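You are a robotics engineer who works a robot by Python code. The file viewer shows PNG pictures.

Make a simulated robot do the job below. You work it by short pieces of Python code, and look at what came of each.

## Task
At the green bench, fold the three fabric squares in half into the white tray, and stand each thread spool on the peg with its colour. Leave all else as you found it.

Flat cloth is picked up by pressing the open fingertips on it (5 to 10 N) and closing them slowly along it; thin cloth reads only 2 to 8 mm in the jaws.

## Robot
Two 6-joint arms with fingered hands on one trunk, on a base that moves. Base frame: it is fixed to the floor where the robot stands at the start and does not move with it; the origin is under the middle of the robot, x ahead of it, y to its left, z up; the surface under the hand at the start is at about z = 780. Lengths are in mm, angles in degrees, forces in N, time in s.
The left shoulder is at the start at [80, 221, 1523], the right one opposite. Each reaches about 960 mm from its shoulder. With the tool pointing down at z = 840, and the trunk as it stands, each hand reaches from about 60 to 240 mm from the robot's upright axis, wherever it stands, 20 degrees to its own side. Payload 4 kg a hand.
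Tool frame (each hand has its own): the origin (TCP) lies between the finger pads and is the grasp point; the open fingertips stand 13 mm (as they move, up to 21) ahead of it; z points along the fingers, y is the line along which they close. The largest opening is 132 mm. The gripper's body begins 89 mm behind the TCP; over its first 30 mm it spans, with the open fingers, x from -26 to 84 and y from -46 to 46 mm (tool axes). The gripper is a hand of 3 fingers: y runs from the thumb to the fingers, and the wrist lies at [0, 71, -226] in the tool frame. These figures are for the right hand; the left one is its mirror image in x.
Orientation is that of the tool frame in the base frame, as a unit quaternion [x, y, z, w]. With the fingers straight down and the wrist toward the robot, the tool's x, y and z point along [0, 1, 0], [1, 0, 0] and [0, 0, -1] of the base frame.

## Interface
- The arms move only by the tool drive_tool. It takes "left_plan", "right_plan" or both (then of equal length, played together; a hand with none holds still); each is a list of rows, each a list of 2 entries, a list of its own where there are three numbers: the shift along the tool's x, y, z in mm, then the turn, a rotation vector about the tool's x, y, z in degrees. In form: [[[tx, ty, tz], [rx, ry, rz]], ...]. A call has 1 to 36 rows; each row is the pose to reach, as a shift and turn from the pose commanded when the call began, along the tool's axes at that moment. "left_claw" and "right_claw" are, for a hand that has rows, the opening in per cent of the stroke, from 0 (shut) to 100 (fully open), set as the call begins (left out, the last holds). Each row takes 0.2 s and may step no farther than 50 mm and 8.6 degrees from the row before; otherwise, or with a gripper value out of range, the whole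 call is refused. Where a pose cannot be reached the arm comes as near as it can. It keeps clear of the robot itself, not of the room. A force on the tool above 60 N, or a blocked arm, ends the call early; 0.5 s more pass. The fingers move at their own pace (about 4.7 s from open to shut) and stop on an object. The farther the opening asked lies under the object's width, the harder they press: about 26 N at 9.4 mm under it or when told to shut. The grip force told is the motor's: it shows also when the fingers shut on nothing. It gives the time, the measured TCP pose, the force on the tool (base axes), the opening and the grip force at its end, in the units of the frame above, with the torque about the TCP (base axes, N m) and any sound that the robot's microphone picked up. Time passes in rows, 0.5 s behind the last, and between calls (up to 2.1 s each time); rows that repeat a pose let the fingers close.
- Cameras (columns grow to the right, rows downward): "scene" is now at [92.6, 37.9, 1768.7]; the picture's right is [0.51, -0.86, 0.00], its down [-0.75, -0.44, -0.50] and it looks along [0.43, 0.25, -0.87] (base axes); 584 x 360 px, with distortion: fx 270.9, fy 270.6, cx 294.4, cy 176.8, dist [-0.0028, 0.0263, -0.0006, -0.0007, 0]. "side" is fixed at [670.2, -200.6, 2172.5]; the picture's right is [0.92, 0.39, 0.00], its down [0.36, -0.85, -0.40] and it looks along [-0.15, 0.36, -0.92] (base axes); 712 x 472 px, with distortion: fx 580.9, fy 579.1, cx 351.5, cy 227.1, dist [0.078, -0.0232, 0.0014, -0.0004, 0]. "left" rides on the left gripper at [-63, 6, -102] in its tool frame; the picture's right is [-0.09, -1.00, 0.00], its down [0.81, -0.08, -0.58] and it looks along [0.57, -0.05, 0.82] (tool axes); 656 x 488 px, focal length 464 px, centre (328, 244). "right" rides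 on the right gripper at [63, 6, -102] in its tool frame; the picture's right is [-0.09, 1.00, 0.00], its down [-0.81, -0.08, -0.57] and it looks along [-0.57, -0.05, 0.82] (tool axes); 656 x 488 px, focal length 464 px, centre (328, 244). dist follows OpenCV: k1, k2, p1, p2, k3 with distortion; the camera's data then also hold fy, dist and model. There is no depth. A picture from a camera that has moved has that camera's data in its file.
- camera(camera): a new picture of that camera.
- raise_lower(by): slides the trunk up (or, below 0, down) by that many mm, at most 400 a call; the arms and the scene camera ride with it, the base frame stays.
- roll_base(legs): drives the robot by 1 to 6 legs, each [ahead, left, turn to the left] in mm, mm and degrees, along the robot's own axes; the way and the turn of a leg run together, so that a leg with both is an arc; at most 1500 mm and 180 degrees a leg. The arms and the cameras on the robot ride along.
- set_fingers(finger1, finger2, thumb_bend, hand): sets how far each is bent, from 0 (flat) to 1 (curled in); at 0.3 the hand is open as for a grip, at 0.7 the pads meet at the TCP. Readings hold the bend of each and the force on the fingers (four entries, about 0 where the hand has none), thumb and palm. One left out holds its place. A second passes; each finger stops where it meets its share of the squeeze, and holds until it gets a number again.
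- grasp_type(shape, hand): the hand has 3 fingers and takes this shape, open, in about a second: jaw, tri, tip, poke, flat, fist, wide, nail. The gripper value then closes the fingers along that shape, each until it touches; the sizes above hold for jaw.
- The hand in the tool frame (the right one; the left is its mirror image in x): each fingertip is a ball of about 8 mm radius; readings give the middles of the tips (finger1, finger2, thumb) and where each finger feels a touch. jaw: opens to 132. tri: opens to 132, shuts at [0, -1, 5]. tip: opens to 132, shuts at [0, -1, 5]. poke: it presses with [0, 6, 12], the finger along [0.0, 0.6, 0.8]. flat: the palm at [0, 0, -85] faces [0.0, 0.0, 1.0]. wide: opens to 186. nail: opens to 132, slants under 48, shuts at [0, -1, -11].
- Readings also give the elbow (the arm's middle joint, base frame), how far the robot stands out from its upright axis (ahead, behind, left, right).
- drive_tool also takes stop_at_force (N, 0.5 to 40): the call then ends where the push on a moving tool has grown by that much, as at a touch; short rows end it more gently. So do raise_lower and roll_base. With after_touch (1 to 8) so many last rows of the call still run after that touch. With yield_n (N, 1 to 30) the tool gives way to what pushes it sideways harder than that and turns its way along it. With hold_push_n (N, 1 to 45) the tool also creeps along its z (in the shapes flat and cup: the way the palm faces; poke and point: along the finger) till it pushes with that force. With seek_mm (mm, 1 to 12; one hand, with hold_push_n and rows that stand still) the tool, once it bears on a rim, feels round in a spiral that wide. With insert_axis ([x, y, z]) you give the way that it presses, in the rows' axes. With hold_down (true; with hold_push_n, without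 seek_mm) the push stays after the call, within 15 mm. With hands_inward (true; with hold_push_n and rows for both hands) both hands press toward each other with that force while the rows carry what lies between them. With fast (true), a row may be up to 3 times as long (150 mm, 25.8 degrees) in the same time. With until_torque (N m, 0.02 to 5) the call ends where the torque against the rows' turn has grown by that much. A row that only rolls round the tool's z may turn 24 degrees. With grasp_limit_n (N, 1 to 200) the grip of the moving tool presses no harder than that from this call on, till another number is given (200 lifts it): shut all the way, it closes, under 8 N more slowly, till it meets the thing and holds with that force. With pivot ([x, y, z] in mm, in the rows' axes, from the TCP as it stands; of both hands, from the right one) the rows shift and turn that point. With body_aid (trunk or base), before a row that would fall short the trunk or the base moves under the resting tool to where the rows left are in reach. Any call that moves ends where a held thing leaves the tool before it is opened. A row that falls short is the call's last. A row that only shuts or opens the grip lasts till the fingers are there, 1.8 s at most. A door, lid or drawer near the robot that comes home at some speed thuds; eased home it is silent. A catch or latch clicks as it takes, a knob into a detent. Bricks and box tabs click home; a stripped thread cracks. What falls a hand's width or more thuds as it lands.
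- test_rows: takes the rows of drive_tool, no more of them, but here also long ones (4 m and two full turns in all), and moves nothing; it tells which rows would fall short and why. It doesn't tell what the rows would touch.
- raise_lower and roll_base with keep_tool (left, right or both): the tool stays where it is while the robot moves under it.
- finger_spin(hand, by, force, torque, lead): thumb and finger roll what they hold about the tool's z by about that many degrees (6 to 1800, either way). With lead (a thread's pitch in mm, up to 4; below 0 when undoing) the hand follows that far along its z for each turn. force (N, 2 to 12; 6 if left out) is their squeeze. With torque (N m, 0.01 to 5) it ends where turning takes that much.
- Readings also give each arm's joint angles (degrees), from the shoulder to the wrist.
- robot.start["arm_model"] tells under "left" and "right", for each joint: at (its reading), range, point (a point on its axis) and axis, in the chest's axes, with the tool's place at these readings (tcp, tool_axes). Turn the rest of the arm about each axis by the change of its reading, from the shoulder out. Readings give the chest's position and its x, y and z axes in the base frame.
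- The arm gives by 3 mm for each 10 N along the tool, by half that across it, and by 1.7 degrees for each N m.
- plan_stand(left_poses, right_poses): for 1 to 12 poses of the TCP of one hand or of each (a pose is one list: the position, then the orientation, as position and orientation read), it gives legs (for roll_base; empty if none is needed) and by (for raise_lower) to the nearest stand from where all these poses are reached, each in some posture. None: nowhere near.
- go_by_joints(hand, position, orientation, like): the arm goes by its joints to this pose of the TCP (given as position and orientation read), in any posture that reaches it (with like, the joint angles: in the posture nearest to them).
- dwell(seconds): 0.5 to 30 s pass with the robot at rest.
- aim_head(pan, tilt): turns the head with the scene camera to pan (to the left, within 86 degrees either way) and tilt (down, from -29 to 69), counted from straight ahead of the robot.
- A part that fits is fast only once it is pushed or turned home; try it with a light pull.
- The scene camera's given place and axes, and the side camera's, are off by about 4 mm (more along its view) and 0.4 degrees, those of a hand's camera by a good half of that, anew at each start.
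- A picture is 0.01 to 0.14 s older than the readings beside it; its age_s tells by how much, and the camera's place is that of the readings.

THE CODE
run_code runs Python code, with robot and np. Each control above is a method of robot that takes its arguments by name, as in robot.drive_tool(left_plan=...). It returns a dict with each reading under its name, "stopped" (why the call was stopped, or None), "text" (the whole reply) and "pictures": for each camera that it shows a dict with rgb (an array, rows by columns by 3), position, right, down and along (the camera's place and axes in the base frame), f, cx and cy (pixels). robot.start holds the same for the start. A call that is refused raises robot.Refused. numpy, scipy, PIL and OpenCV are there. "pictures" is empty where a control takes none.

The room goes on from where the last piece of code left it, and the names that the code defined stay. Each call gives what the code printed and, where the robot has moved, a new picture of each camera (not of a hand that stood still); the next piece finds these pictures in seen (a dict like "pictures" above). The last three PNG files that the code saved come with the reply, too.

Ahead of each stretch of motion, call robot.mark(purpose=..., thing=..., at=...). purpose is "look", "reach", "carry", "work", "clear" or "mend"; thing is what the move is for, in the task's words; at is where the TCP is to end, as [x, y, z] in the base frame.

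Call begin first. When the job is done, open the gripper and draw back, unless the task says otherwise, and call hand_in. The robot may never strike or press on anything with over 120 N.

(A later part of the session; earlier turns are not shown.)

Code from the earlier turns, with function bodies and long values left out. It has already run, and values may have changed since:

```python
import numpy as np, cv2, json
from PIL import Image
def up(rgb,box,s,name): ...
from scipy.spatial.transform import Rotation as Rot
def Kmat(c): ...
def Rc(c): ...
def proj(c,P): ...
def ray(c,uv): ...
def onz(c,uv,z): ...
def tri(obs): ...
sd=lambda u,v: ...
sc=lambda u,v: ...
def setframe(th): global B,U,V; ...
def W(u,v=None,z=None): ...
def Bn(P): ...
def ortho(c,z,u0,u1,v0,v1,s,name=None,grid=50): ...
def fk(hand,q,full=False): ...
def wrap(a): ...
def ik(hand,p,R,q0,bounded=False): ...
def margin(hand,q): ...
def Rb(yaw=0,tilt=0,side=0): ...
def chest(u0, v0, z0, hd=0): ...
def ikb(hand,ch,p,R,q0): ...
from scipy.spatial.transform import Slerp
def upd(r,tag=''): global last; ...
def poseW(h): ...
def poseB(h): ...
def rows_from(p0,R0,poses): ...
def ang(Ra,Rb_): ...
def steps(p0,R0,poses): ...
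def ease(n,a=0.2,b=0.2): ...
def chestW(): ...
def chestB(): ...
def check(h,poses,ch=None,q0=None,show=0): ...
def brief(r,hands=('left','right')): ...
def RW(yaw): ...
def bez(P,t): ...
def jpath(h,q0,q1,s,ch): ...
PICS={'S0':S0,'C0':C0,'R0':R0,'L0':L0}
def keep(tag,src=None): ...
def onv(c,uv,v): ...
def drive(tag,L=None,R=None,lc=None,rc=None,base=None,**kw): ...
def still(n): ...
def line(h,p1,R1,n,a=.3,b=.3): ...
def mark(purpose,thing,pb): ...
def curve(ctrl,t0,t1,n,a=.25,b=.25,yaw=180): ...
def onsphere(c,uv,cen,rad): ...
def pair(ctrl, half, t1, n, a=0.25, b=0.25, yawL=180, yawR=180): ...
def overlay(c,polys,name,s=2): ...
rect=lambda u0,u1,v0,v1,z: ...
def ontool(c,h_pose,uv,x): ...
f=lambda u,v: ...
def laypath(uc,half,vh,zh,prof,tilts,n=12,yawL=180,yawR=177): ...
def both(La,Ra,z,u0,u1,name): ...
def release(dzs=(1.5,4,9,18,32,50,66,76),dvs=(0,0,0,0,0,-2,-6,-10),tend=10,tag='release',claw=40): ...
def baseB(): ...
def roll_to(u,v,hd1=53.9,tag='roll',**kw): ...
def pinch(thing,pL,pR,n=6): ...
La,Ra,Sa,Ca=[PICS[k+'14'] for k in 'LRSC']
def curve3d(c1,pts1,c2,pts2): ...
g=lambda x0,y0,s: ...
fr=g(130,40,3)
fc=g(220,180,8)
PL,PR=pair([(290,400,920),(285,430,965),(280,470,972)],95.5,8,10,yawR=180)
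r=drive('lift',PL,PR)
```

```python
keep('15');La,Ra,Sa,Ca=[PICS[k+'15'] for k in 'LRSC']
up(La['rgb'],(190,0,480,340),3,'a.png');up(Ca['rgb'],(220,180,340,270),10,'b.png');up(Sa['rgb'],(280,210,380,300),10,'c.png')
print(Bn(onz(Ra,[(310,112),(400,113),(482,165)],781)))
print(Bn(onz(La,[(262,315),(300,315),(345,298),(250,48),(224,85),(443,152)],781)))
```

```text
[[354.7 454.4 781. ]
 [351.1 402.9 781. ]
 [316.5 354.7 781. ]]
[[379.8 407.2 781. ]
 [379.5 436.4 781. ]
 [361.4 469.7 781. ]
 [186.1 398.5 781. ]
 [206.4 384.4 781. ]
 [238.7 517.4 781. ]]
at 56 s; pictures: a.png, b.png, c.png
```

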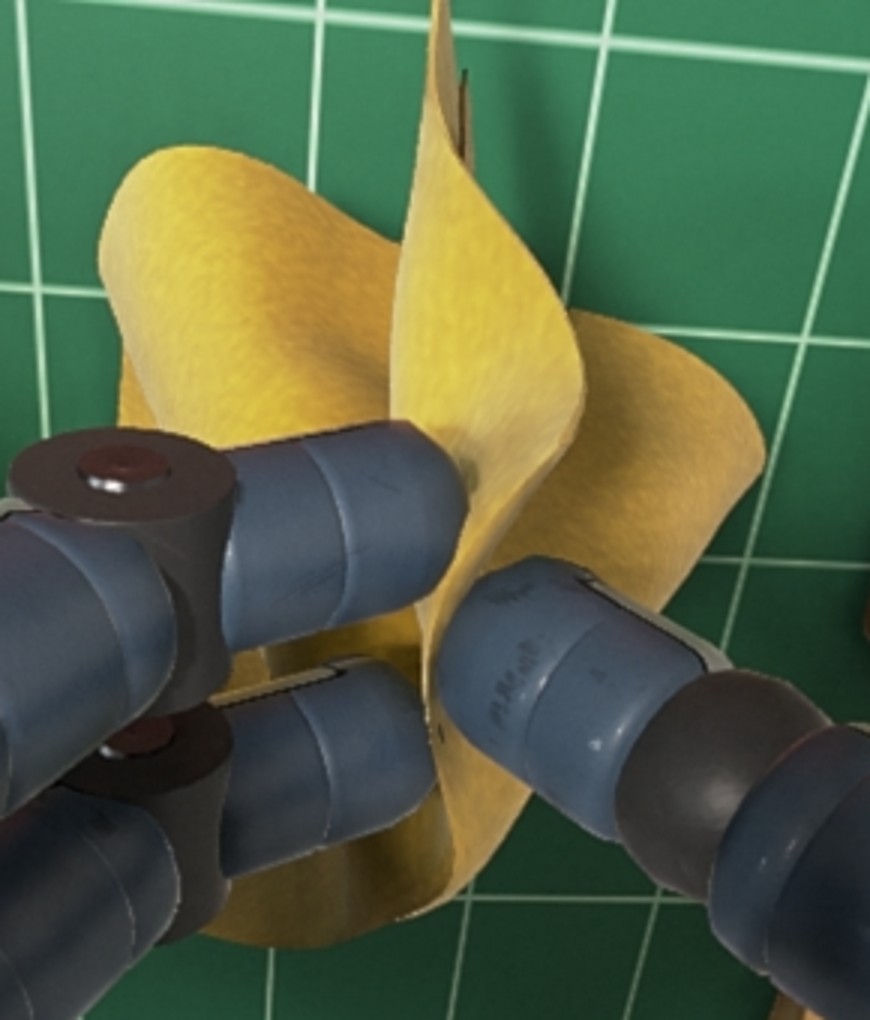

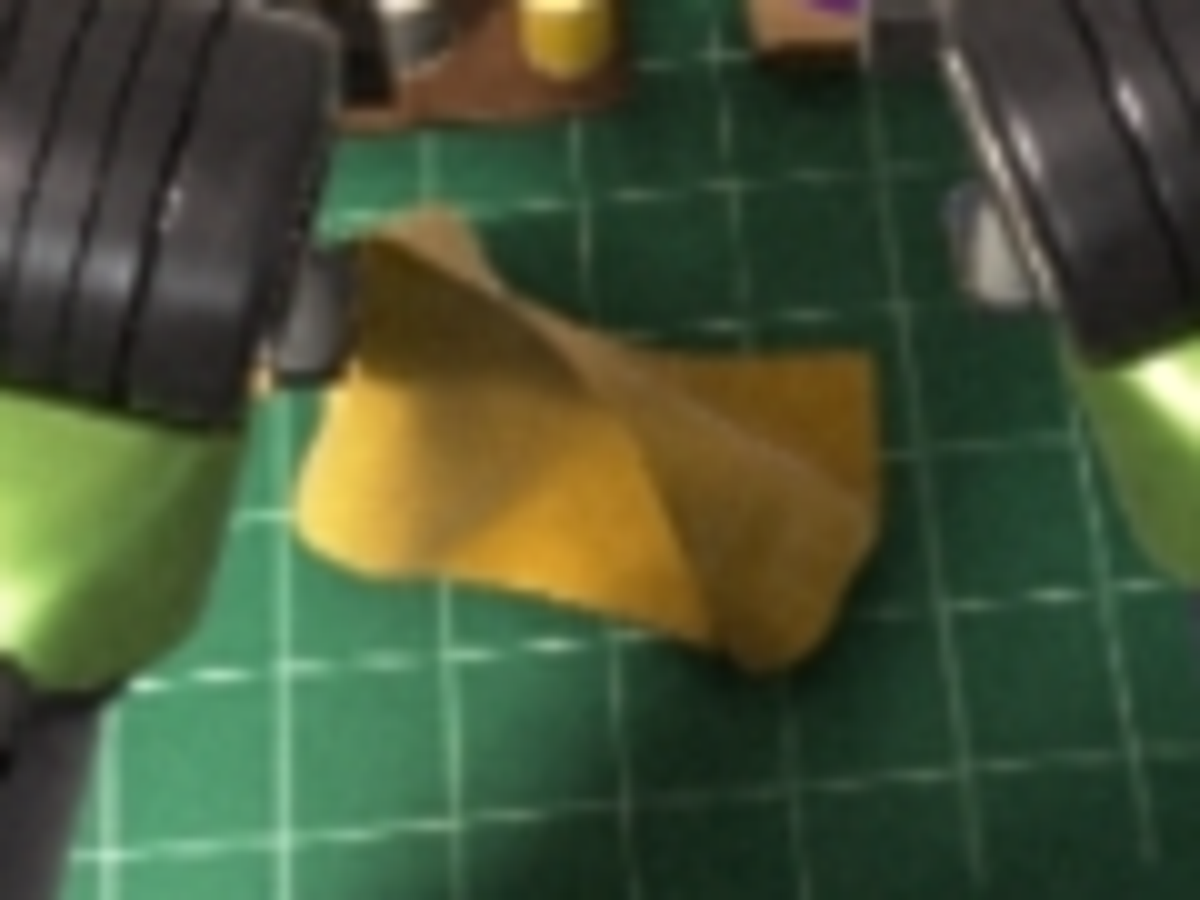

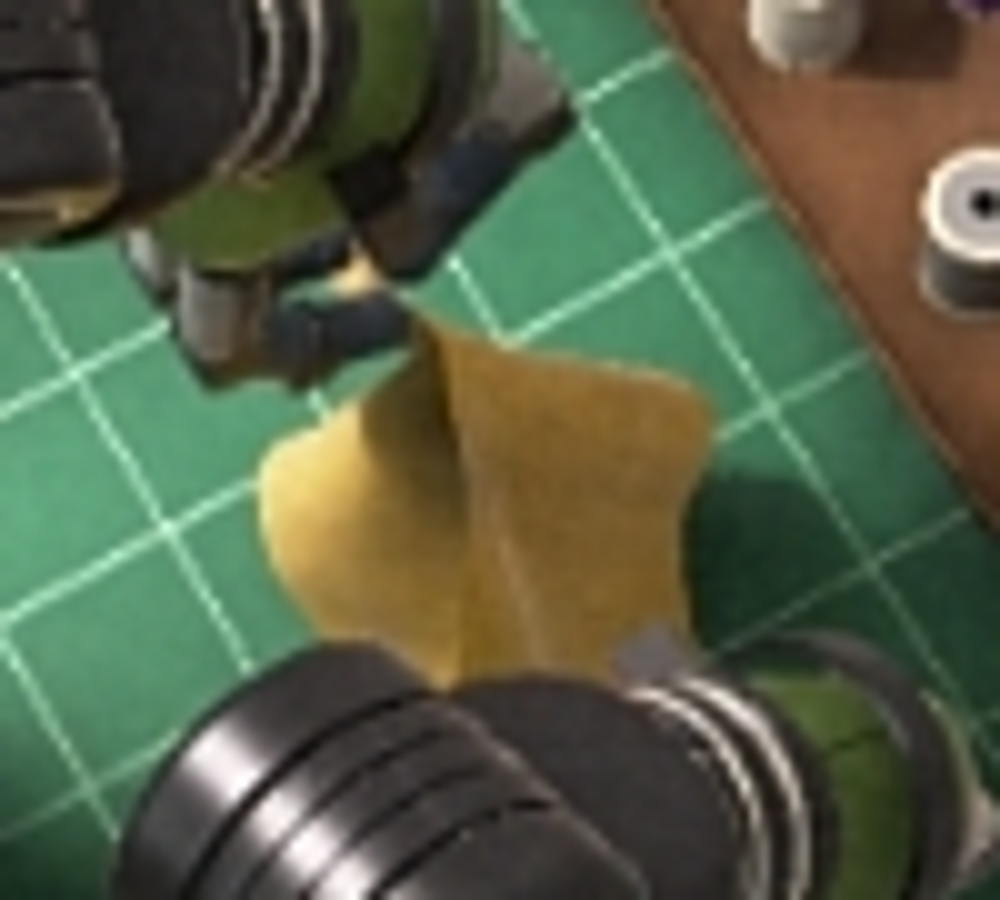

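```python
PR=line('right',(355,375,893),Rb(168,0),7)
print(check('right',PR)[:2])
mark('mend','yellow fabric square',PR[-1][0])
r=drive('hover',None,PR,None,42);brief(r)
```

```text
(np.float64(7.7), np.float64(0.0))
stopped: None t 57.8 base [225.2, -157.1, 53.1] chest z 1323.1
left [190.1 426.5 941. ] z [   0.    9. -100.] yaw 180.0 F [ 0.1 -0.  -0.5] w 12.6 grip 25.6 q [-28.4, -4.2, 0.0, 138.9, -20.0, -93.1, -159.9]
right [355.  375.3 892.8] z [   0.    0. -100.] yaw 168.1 F [0.2 0.7 0.2] w 55.5 grip 0.1 q [-36.1, -10.3, 0.0, 136.4, -28.7, -95.6, -143.3]
at 58 s; pictures: scene, right, side
```

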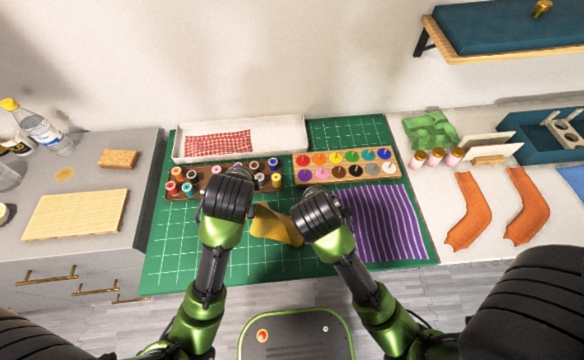

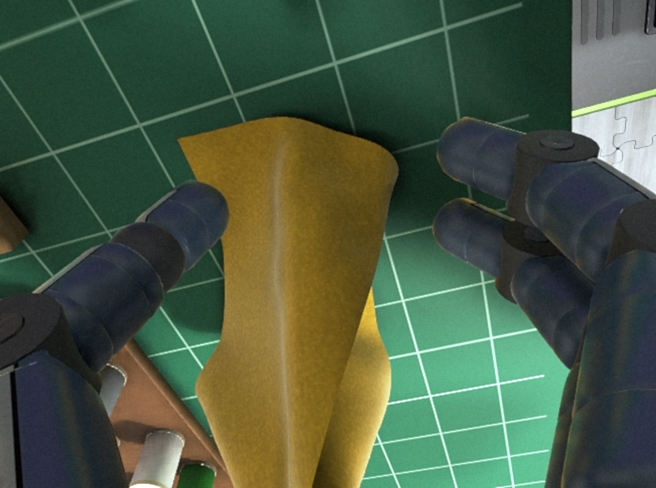

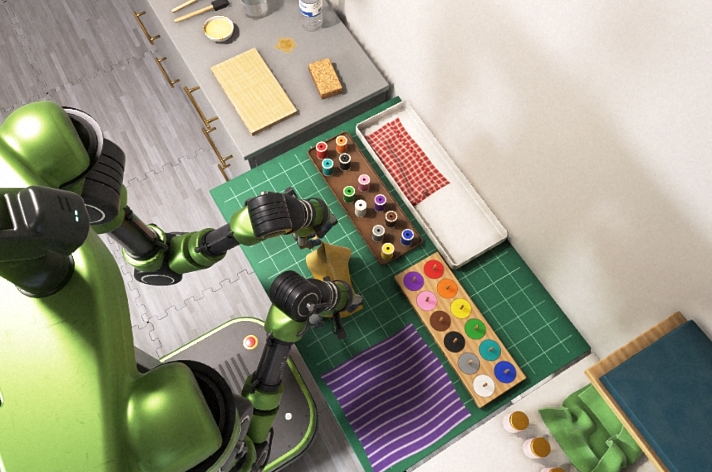

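```python
keep('16');R16,C16,S16,R15,C15=[PICS[k] for k in('R16','C16','S16','R15','C15')]
def ymask(c):
    a=c['rgb'].astype(int);return (a[...,0]>a[...,2]+35)&(a[...,0]>a[...,1]+5)&(a[...,1]>a[...,2]+20)
def topedge(c,x0,x1,y0,y1):
    m=ymask(c);return np.array([(x,y0+np.argmax(m[y0:y1,x])-.5) for x in range(x0,x1) if m[y0:y1,x].any()])
e16=topedge(R16,179,399,100,200);e15=topedge(R15,311,482,100,190)
print(Bn(tri([(R16,np.array([178,139.])),(R15,np.array([310,112.]))])[0]))
res=curve3d(R16,e16[::15].tolist()+[e16[-1].tolist()],R15,e15);print(res)
print('len',np.linalg.norm(np.diff(res[:,:3],axis=0),axis=1).cumsum())
up(R16['rgb'],(160,90,420,488),3,'a.png');up(S16['rgb'],(280,220,390,330),9,'b.png');up(C16['rgb'],(220,180,340,270),10,'c.png')
```

```text
[352.2 455.5 775. ]
[[353.9 452.5 780.1   0.  313.6 112.5]
 [388.1 395.4 900.2   0.1 434.4 130.9]
 [351.9 438.2 776.7   0.  338.7 112.5]
 [381.5 395.7 879.3   0.  427.6 126.2]
 [376.6 396.4 863.5   0.  422.5 122.9]
 [350.6 415.  776.8   0.  378.7 112.5]
 [351.6 406.2 782.6   0.  394.2 113.5]
 [349.5 399.6 781.2   0.  406.  115.5]
 [345.7 393.6 778.7   0.  416.3 119.8]
 [342.7 387.  782.6   0.  428.4 126.9]
 [337.5 381.2 780.5   0.  438.  133.6]
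 [335.7 374.4 787.5   0.  451.3 140.8]
 [332.1 368.2 788.5   0.  462.3 146.8]
 [326.9 362.2 786.6   0.  472.  153.5]
 [356.7 356.6 867.4   0.  523.8 169.5]
 [309.8 354.8 781.8   6.3 481.1 175.8]]
len [137.3 272.9 387.8 404.3 496.8 507.4 514.4 522.  530.3 538.3 548.2 555.4 563.7 649.9 747.6]
at 58 s; pictures: a.png, b.png, c.png
```

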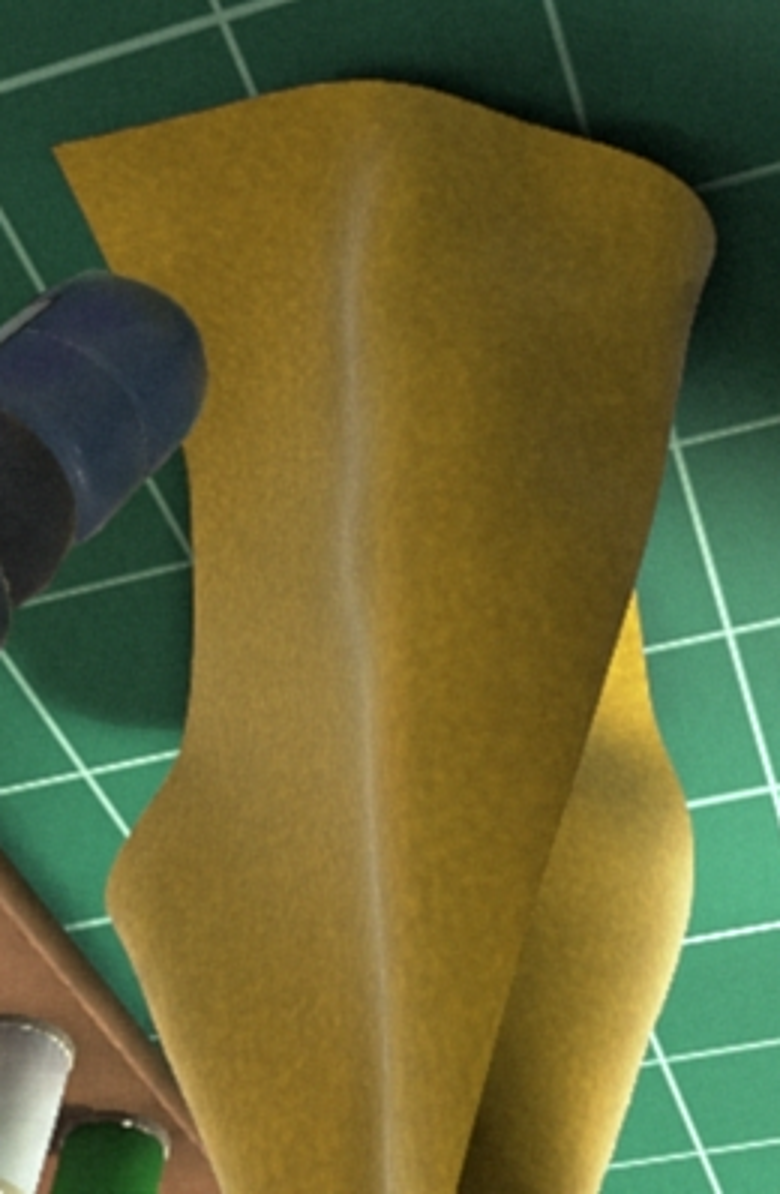

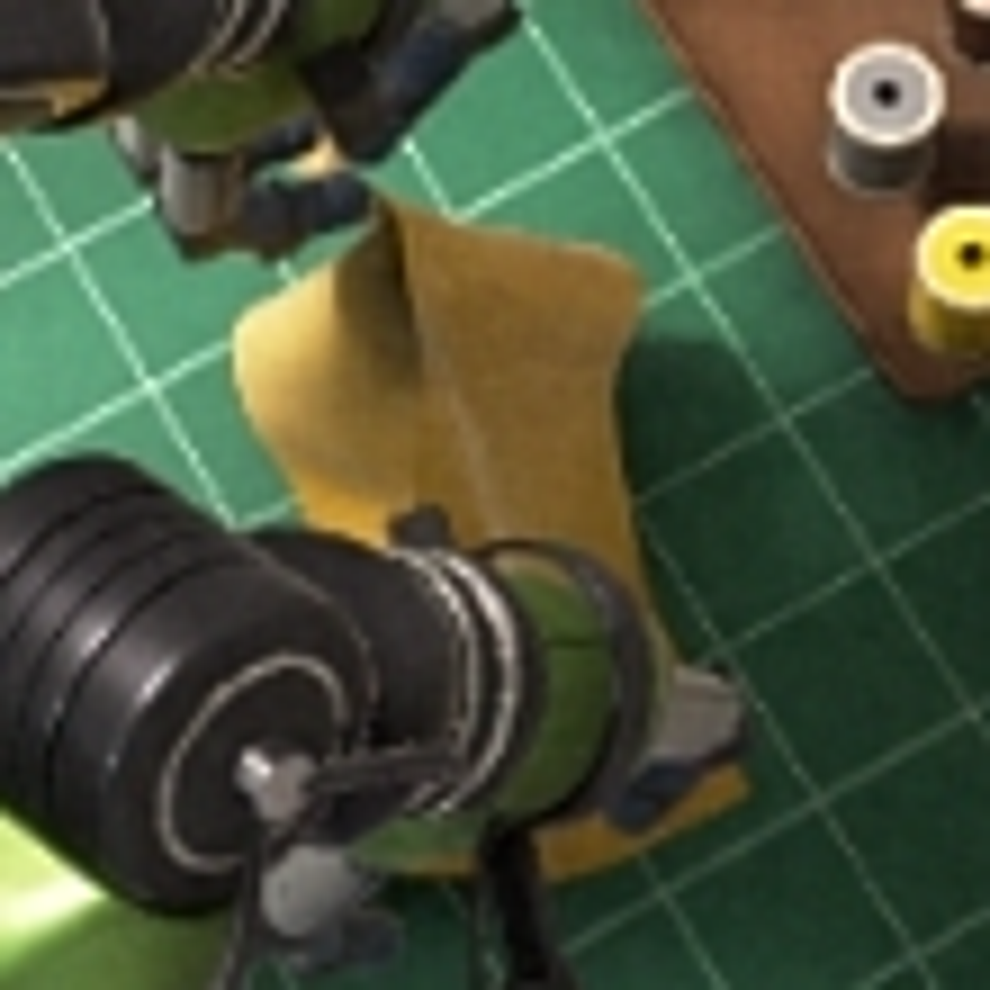

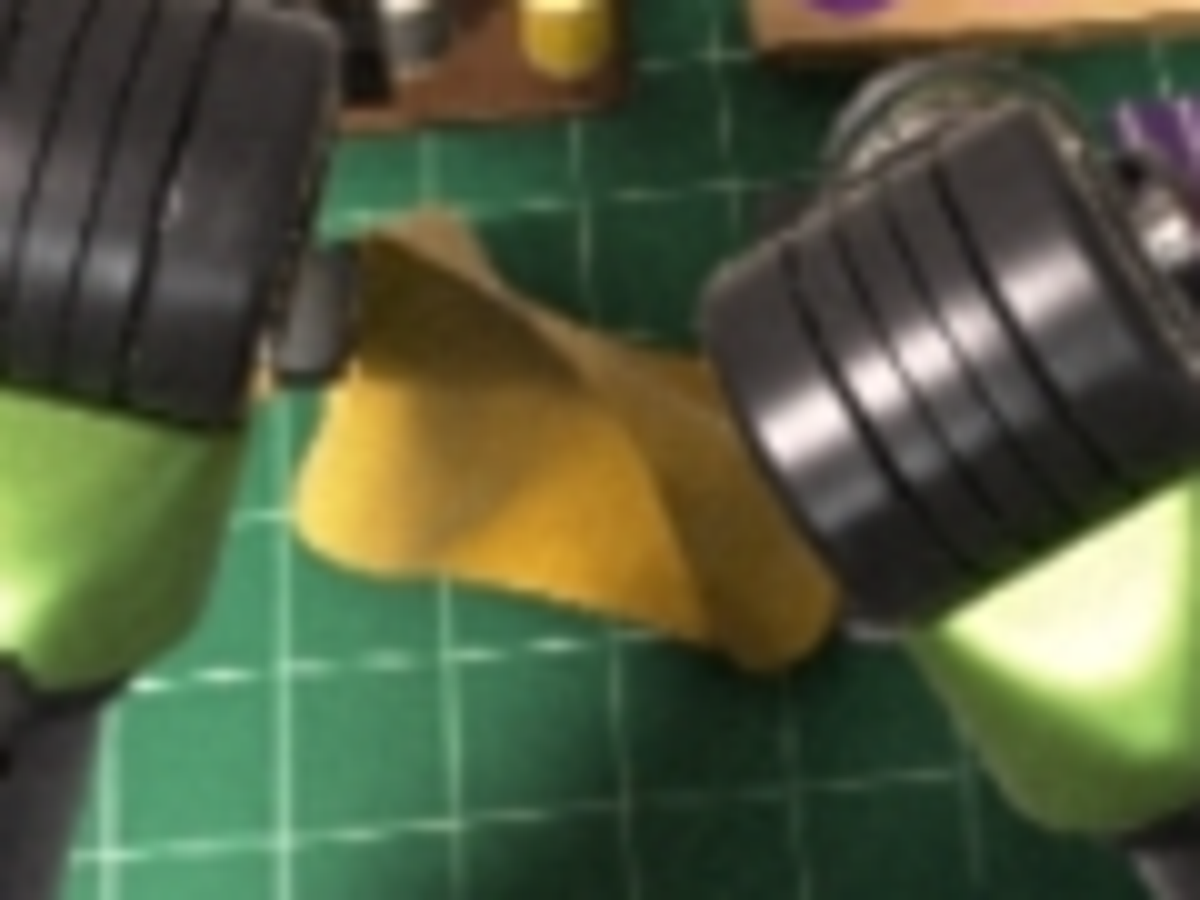

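```python
pl,Rl=poseB('left');pr,Rr=poseB('right')
n=10
PL=line('left',(325,425,1050),Rb(180,5),n)
PR=line('right',(480,385,893),Rb(160,0),n,.15,.6)
print(check('left',PL,show=1)[:2],check('right',PR,show=1)[:2])
for (p,R),(p2,R2) in zip(PL,PR): print(np.linalg.norm((p+R@[0,71,-226])-(p2+R2@[0,71,-226])).round(),np.linalg.norm((p+R@[0,0,-100])-(p2+R2@[0,71,-226])).round())
r=robot.test_rows(left_plan=rows_from(pl,Rl,PL),right_plan=rows_from(pr,Rr,PR));print(r['text'])
```

```text
[195.6 426.4 945.4] [ -28.5   -3.1    0.   138.5  -19.9  -93.9 -160. ] 0.0
[206.8 426.3 954.5] [ -30.4   -1.2    0.   138.4  -21.3  -96.  -159.4] 0.0
[223.1 426.1 967.7] [ -33.1    1.6    0.   138.   -23.2  -99.1 -158.6] 0.0
[240.3 425.9 981.6] [ -35.8    4.8    0.   137.4  -25.2 -102.1 -158.1] 0.0
[257.6 425.8 995.5] [ -38.3    8.     0.   136.5  -27.1 -104.8 -157.8] 0.0
[ 274.8  425.6 1009.4] [ -40.6   11.2    0.   135.4  -29.  -107.3 -157.6] 0.0
[ 292.   425.4 1023.3] [ -42.8   14.5    0.   134.   -30.9 -109.6 -157.5] 0.0
[ 308.4  425.2 1036.5] [ -44.8   17.6    0.   132.5  -32.5 -111.4 -157.5] 0.0
[ 319.5  425.1 1045.6] [ -46.    19.7    0.   131.4  -33.6 -112.6 -157.5] 0.0
[ 325.  425. 1050.] [ -46.6   20.7    0.   130.8  -34.2 -113.1 -157.5] 0.0
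[363.3 376.  892.8] [ -34.8  -10.3    0.   136.3  -28.3  -95.3 -143.9] 0.0
[380.  377.3 892.8] [ -31.8  -11.4    0.   137.3  -27.3  -94.5 -145.2] 0.0
[397.2 378.6 892.9] [ -28.5  -12.4    0.   138.2  -26.1  -93.7 -146.7] 0.0
[414.3 379.9 892.9] [ -25.1  -13.3    0.   139.   -24.8  -92.8 -148.3] 0.0
[431.4 381.2 892.9] [ -21.6  -14.     0.   139.6  -23.5  -91.9 -150.1] 0.0
[446.9 382.4 892.9] [ -18.3  -14.5    0.   140.   -22.1  -91.1 -151.8] 0.0
[459.4 383.4 893. ] [ -15.5  -14.8    0.   140.3  -21.   -90.5 -153.2] 0.0
[469.1 384.2 893. ] [ -13.4  -15.     0.   140.5  -20.1  -90.1 -154.4] 0.0
[476.  384.7 893. ] [ -11.8  -15.1    0.   140.6  -19.5  -89.8 -155.2] 0.0
[480. 385. 893.] [ -10.9  -15.2    0.   140.6  -19.1  -89.6 -155.7] 0.0
(np.float64(1.9), np.float64(0.0)) (np.float64(6.4), np.float64(0.0))
162.0 202.0
168.0 202.0
172.0 196.0
176.0 191.0
182.0 187.0
187.0 182.0
191.0 176.0
194.0 170.0
198.0 167.0
200.0 166.0
every row is in reach
left fingertips at the last pose, as now bent (base frame): [[500.0, 154.0, 1047.0], [519.0, 140.0, 1047.0], [518.0, 159.0, 1051.0]]
right fingertips at the last pose, as now bent (base frame): [[591.0, -2.0, 888.0], [578.0, 18.0, 888.0], [645.0, 49.0, 889.0]]
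at 58 s; pictures: scene, side
```

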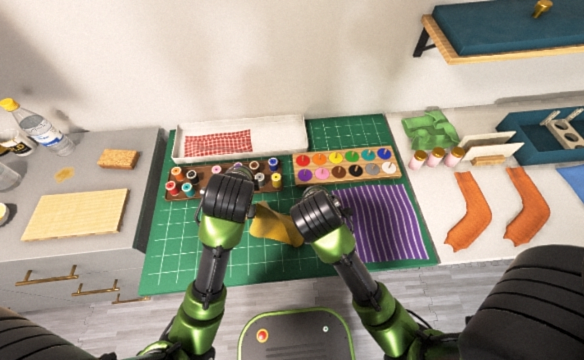

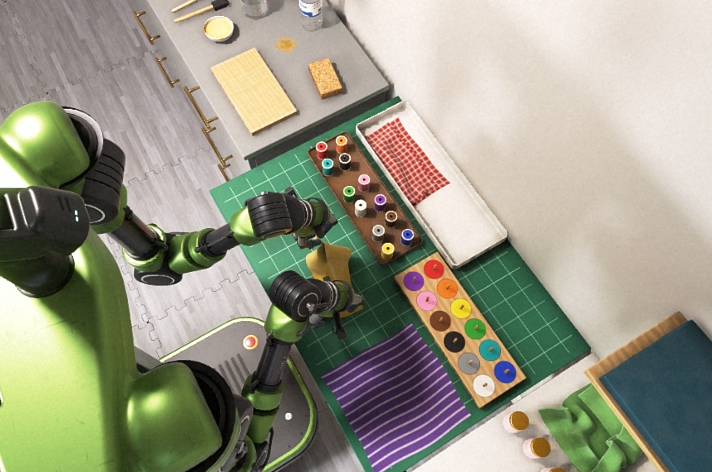

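```python
mark('mend','yellow fabric square',PL[-1][0])
r=drive('hang',PL,PR);brief(r)
```

```text
stopped: None t 60.5 base [225.2, -157.1, 53.1] chest z 1323.1
left [ 325.6  424.9 1049.8] z [   0.    9. -100.] yaw 180.0 F [-0.4  0.2 -0.2] w 12.6 grip 25.9 q [-47.5, 20.7, 0.0, 131.0, -35.0, -113.3, -157.4]
right [480.4 384.6 892.3] z [  -1.   -1. -100.] yaw 160.0 F [-0.4 -0.2 -0.3] w 55.5 grip 0.1 q [-10.2, -15.6, 0.0, 141.0, -18.3, -89.7, -156.2]
at 61 s; pictures: scene, right, left, side
```

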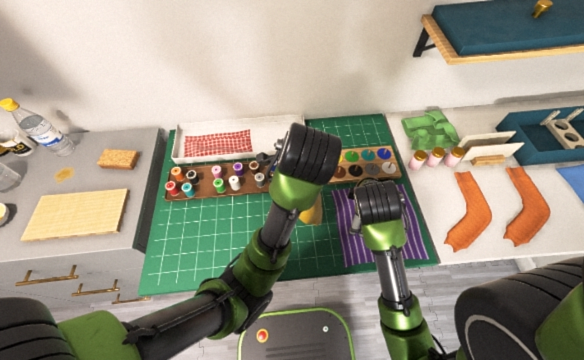

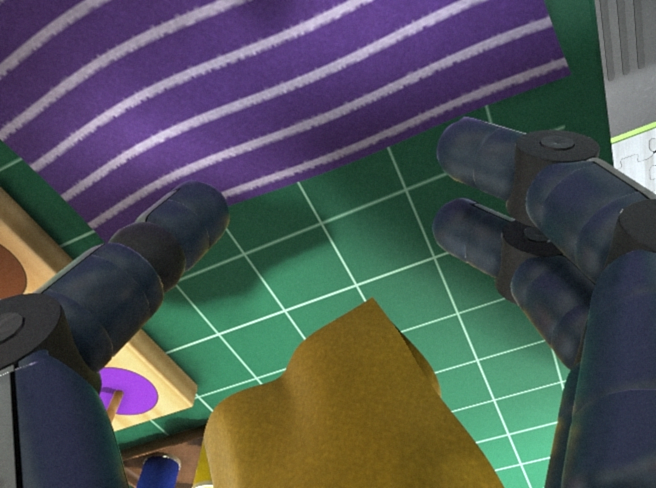

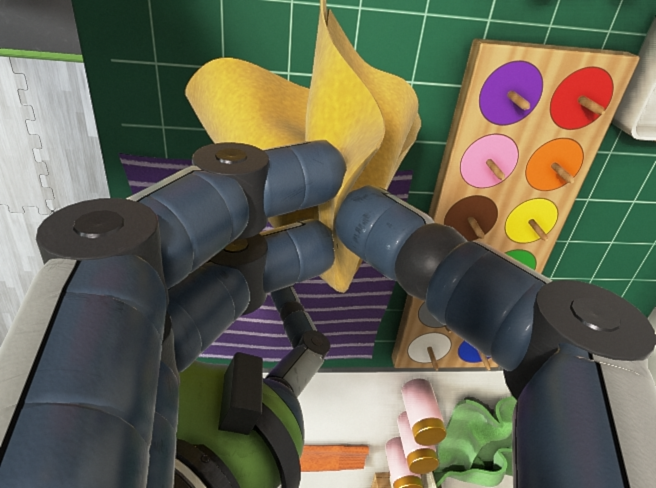

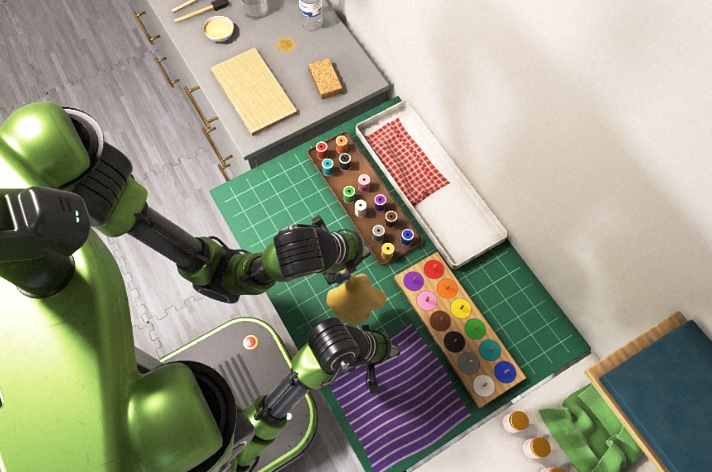

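```python
keep('17');La,Ra,Sa,Ca=[PICS[k+'17'] for k in 'LRSC']
pl,_=poseB('left')
P=onsphere(Ra,(373,297),pl,250);print(P,proj(Sa,W(P)),proj(La,W(P)),proj(Ca,W(P)))
up(Ra['rgb'],(180,270,520,488),3,'a.png');up(La['rgb'],(170,0,450,310),3,'b.png');up(Sa['rgb'],(310,250,400,340),10,'c.png')
```

```text
[375.5 406.5 805.5] [[352.3 325.2]] [[268.5  98.9]] [[316.  225.7]]
at 61 s; pictures: a.png, b.png, c.png
```

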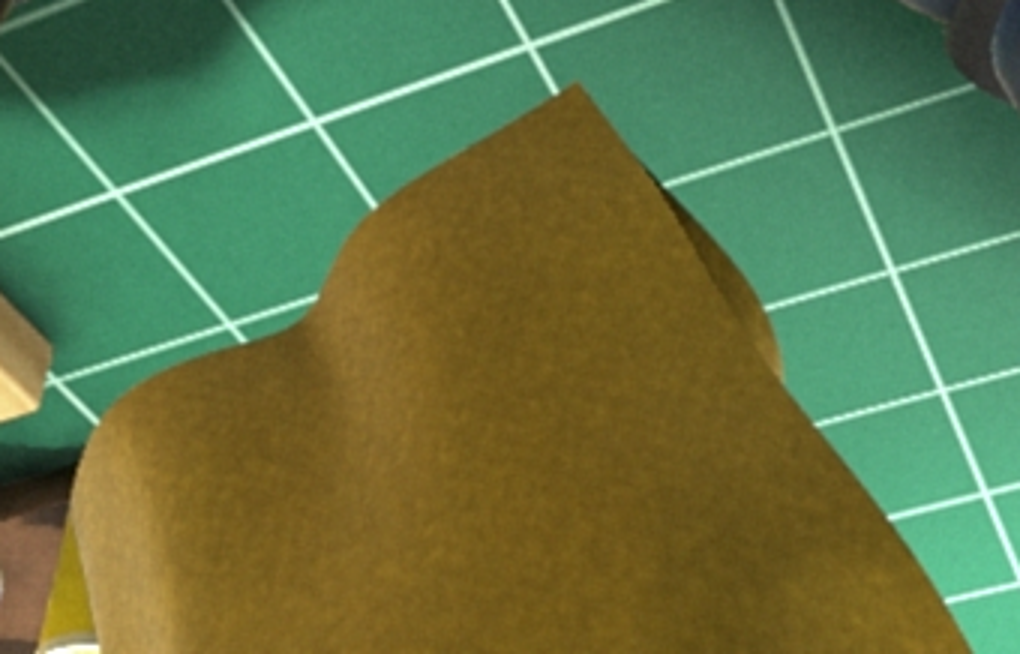

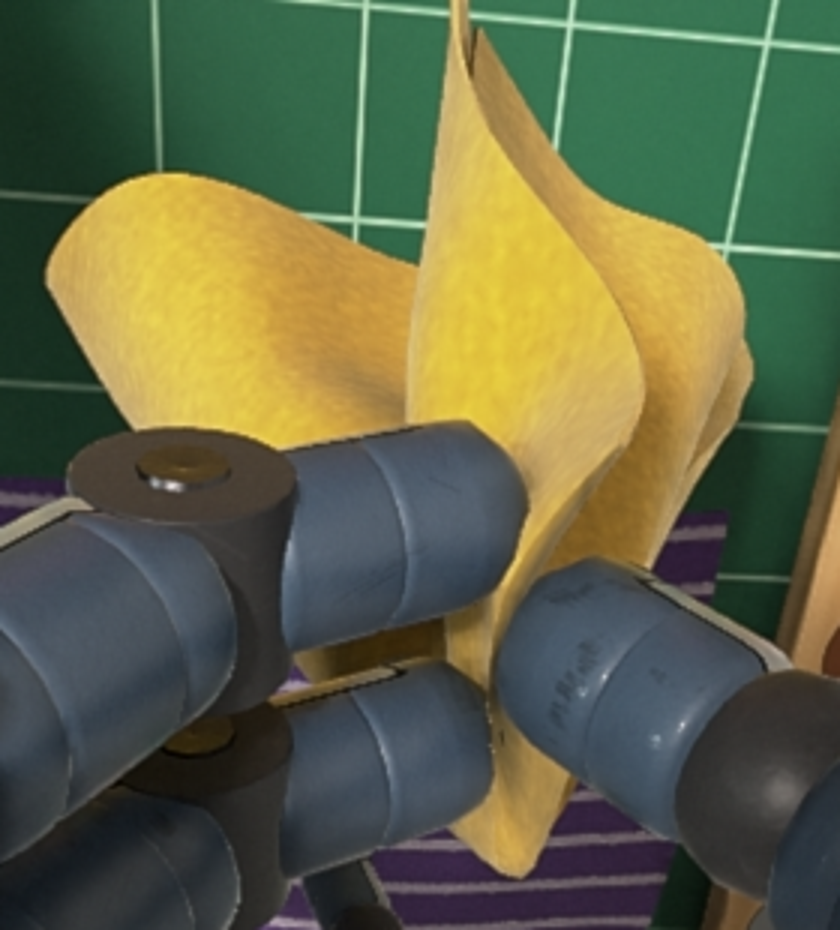

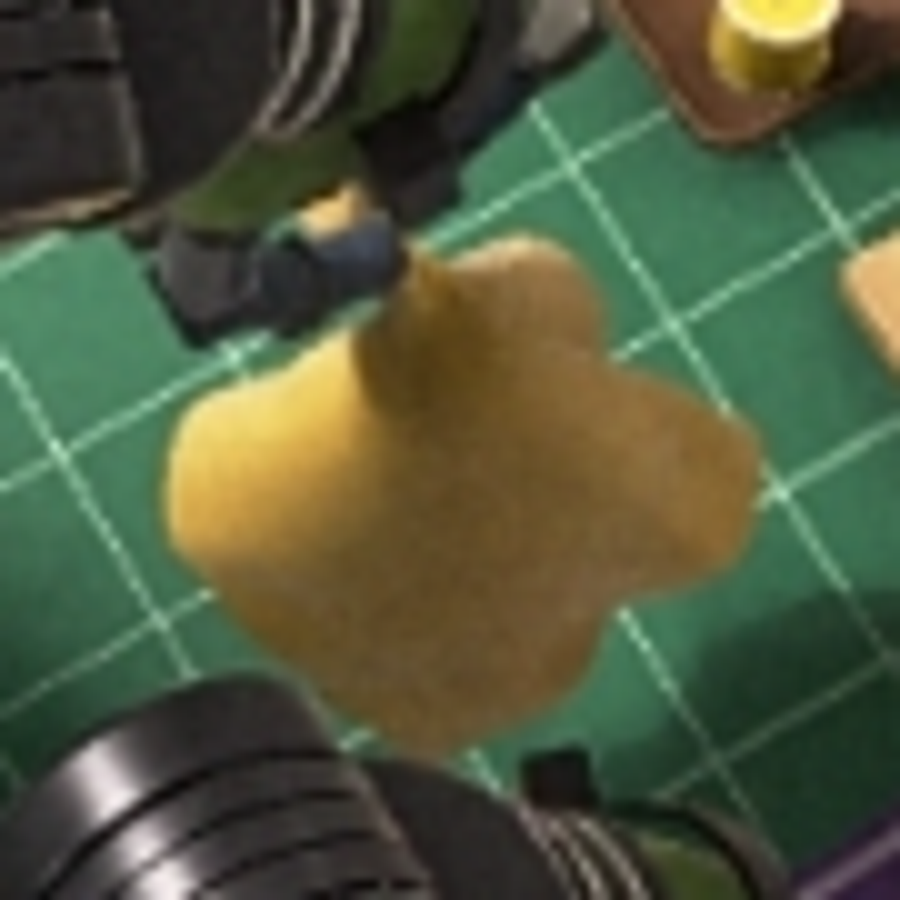

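```python
def curve3d2(c1,pts1,c2,poly,zmin=778,tr=(60,450)):
    poly=np.array(poly,float);Q=np.vstack([np.linspace(poly[i],poly[i+1],30) for i in range(len(poly)-1)]);out=[]
    from scipy.spatial import cKDTree;kd=cKDTree(Q)
    for uv in pts1:
        d=ray(c1,uv)[0];ts=np.arange(tr[0],tr[1],.25);P=c1['position']+ts[:,None]*d;p=proj(c2,P)
        e=kd.query(p)[0];e[P[:,2]<zmin]=99;i=e.argmin();out.append(np.r_[Bn(P[i]),e[i],p[i]])
    return np.array(out)
fr=g(180,270,3);fs=g(310,250,10)
eR=[fr(578,84),fr(500,133),fr(420,175),fr(360,222),fr(335,265),fr(305,318),fr(245,343),fr(170,367),fr(115,400),fr(85,450),fr(72,500)]
eS=[fs(420,758),fs(500,735),fs(570,695),fs(600,645),fs(622,602),fs(680,590),fs(735,560),fs(758,505),fs(762,450),fs(735,412),fs(680,385),fs(615,360)]
for du in(0,):
    Sx=dict(Sa);Sx['position']=Sa['position']+W(6,0,0)
    res=curve3d2(Ra,eR,Sx,eS);print(res);print(np.linalg.norm(np.diff(res[:,:3],axis=0),axis=1).cumsum());print(np.linalg.norm(res[:,:3]-pl,axis=1))
    print(proj(La,W(res[:,:3])))
```

```text
[[383.2 404.6 814.8   0.1 352.  325.3]
 [389.5 417.  827.1   0.  357.9 323.5]
 [391.9 430.4 833.    0.1 363.3 320.9]
 [391.6 441.2 838.6   0.  367.2 317.8]
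 [389.7 446.3 844.    0.  368.7 315.5]
 [386.2 453.2 849.5   0.  370.5 312.1]
 [385.  464.7 849.5   0.1 374.5 309.2]
 [388.3 476.2 852.6   0.  379.4 307.5]
 [359.5 510.3 829.1   0.  384.6 293. ]
 [383.4 493.9 859.3   0.  384.9 301.2]
 [378.3 498.7 863.8   0.  385.5 297.8]]
[ 18.5  33.3  45.5  53.2  62.7  74.3  86.6 137.  178.8 187.1]
[242.8 231.8 226.7 221.9 216.6 211.2 212.7 213.2 239.  210.7 206.9]
[[265.5 113.4]
 [282.2 128.7]
 [300.8 136.1]
 [316.2 139.5]
 [324.2 140.5]
 [335.2 139.4]
 [351.8 138.7]
 [368.1 145.7]
 [415.7  96.9]
 [396.1 144.4]
 [405.8 140.4]]
at 61 s; pictures: none, as the robot has not moved
```

```python
pl,Rl=poseB('left')
def curve1(h,ctrl,R1,n,a=.25,b=.3):
    p0,R0=poseB(h);c=[p0]+[np.array(k,float) for k in ctrl]
    ts=np.linspace(0,1,400);P=np.array([bez(c,t) for t in ts]);d=np.r_[0,np.cumsum(np.linalg.norm(np.diff(P,axis=0),axis=1))];d/=d[-1]
    sl=Slerp([0,1],Rot.from_matrix([R0,R1]))
    return [(bez(c,np.interp(s,d,ts)),sl(min(s,1)).as_matrix()) for s in ease(n,a,b)]
PL=curve1('left',[(305,415,1010),(255,400,990),(205,392,955)],Rb(176,4),10)
print(check('left',PL)[:2])
mark('mend','yellow fabric square',PL[-1][0])
r=drive('settle',PL,None);brief(r)
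PICS['R18']=robot.camera(camera='right')['pictures']['right'];Image.fromarray(PICS['R18']['rgb']).save('a.png')
```

```text
(np.float64(2.6), np.float64(0.0))
stopped: None t 63.3 base [225.2, -157.1, 53.1] chest z 1323.1
left [204.1 391.7 955.1] z [  -1.    7. -100.] yaw 176.4 F [ 0.5 -0.2  0.1] w 12.6 grip 26.3 q [-33.6, -5.2, 0.0, 143.4, -21.2, -98.0, -160.4]
right [480.4 384.6 892.7] z [  -0.   -1. -100.] yaw 160.0 F [-0.4 -0.  -0.5] w 55.5 grip 0.0 q [-10.1, -15.5, 0.0, 141.0, -18.3, -89.8, -156.3]
at 64 s; pictures: scene, left, side, a.png
```

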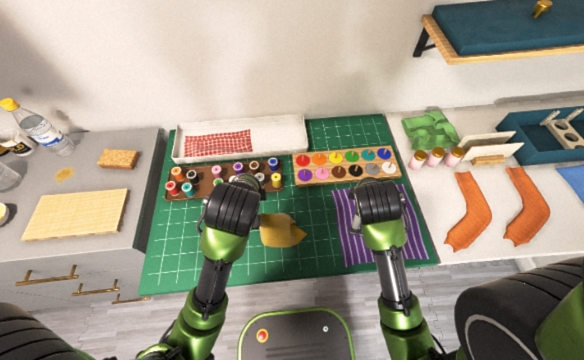

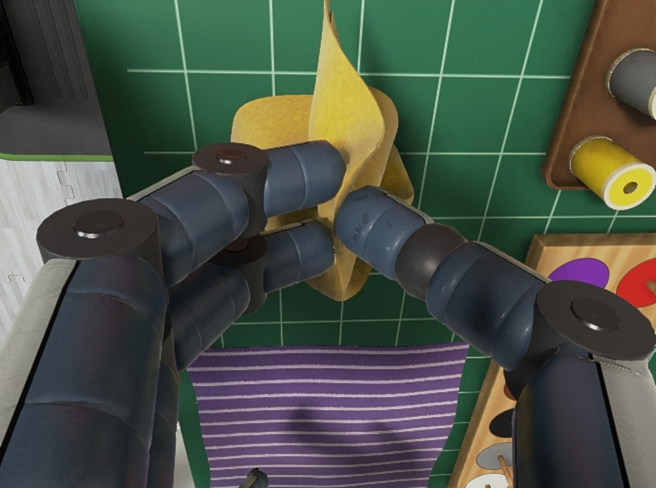

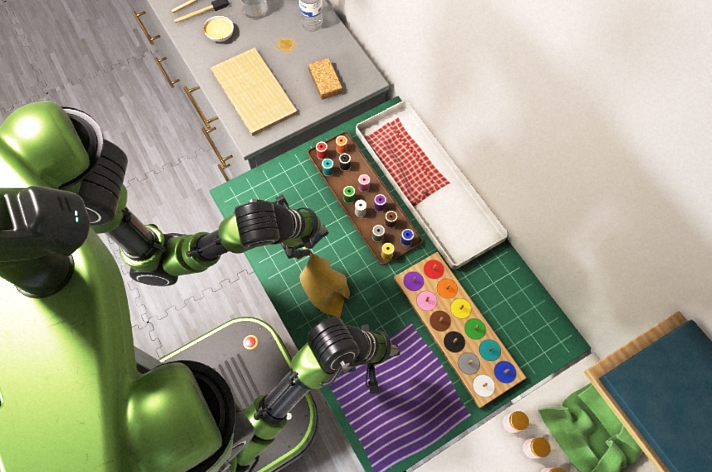

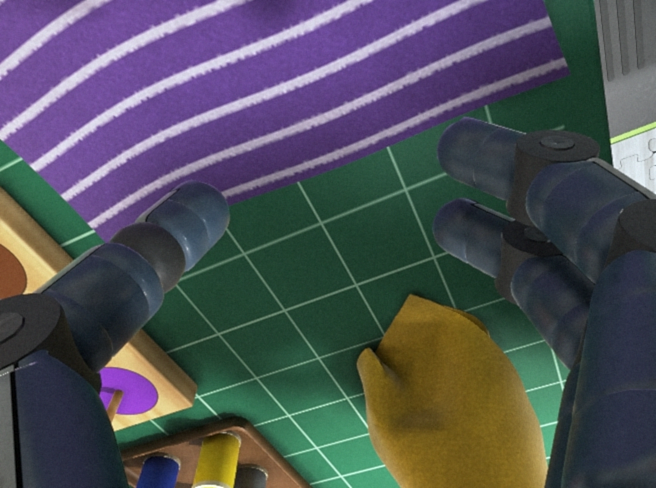

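```python
R18=PICS['R18'];keep('18');La,Sa,Ca=[PICS[k+'18'] for k in 'LSC']
up(R18['rgb'],(340,280,570,488),5,'a.png');up(Ca['rgb'],(240,195,320,260),14,'b.png');up(Sa['rgb'],(285,240,365,330),12,'c.png')
print(Bn(onz(R18,[(409,294),(376,350),(362,350),(485,320)],783)))
```

```text
[[348.5 391.7 783. ]
 [311.3 427.9 783. ]
 [315.4 436.3 783. ]
 [307.1 355.6 783. ]]
at 64 s; pictures: a.png, b.png, c.png
```

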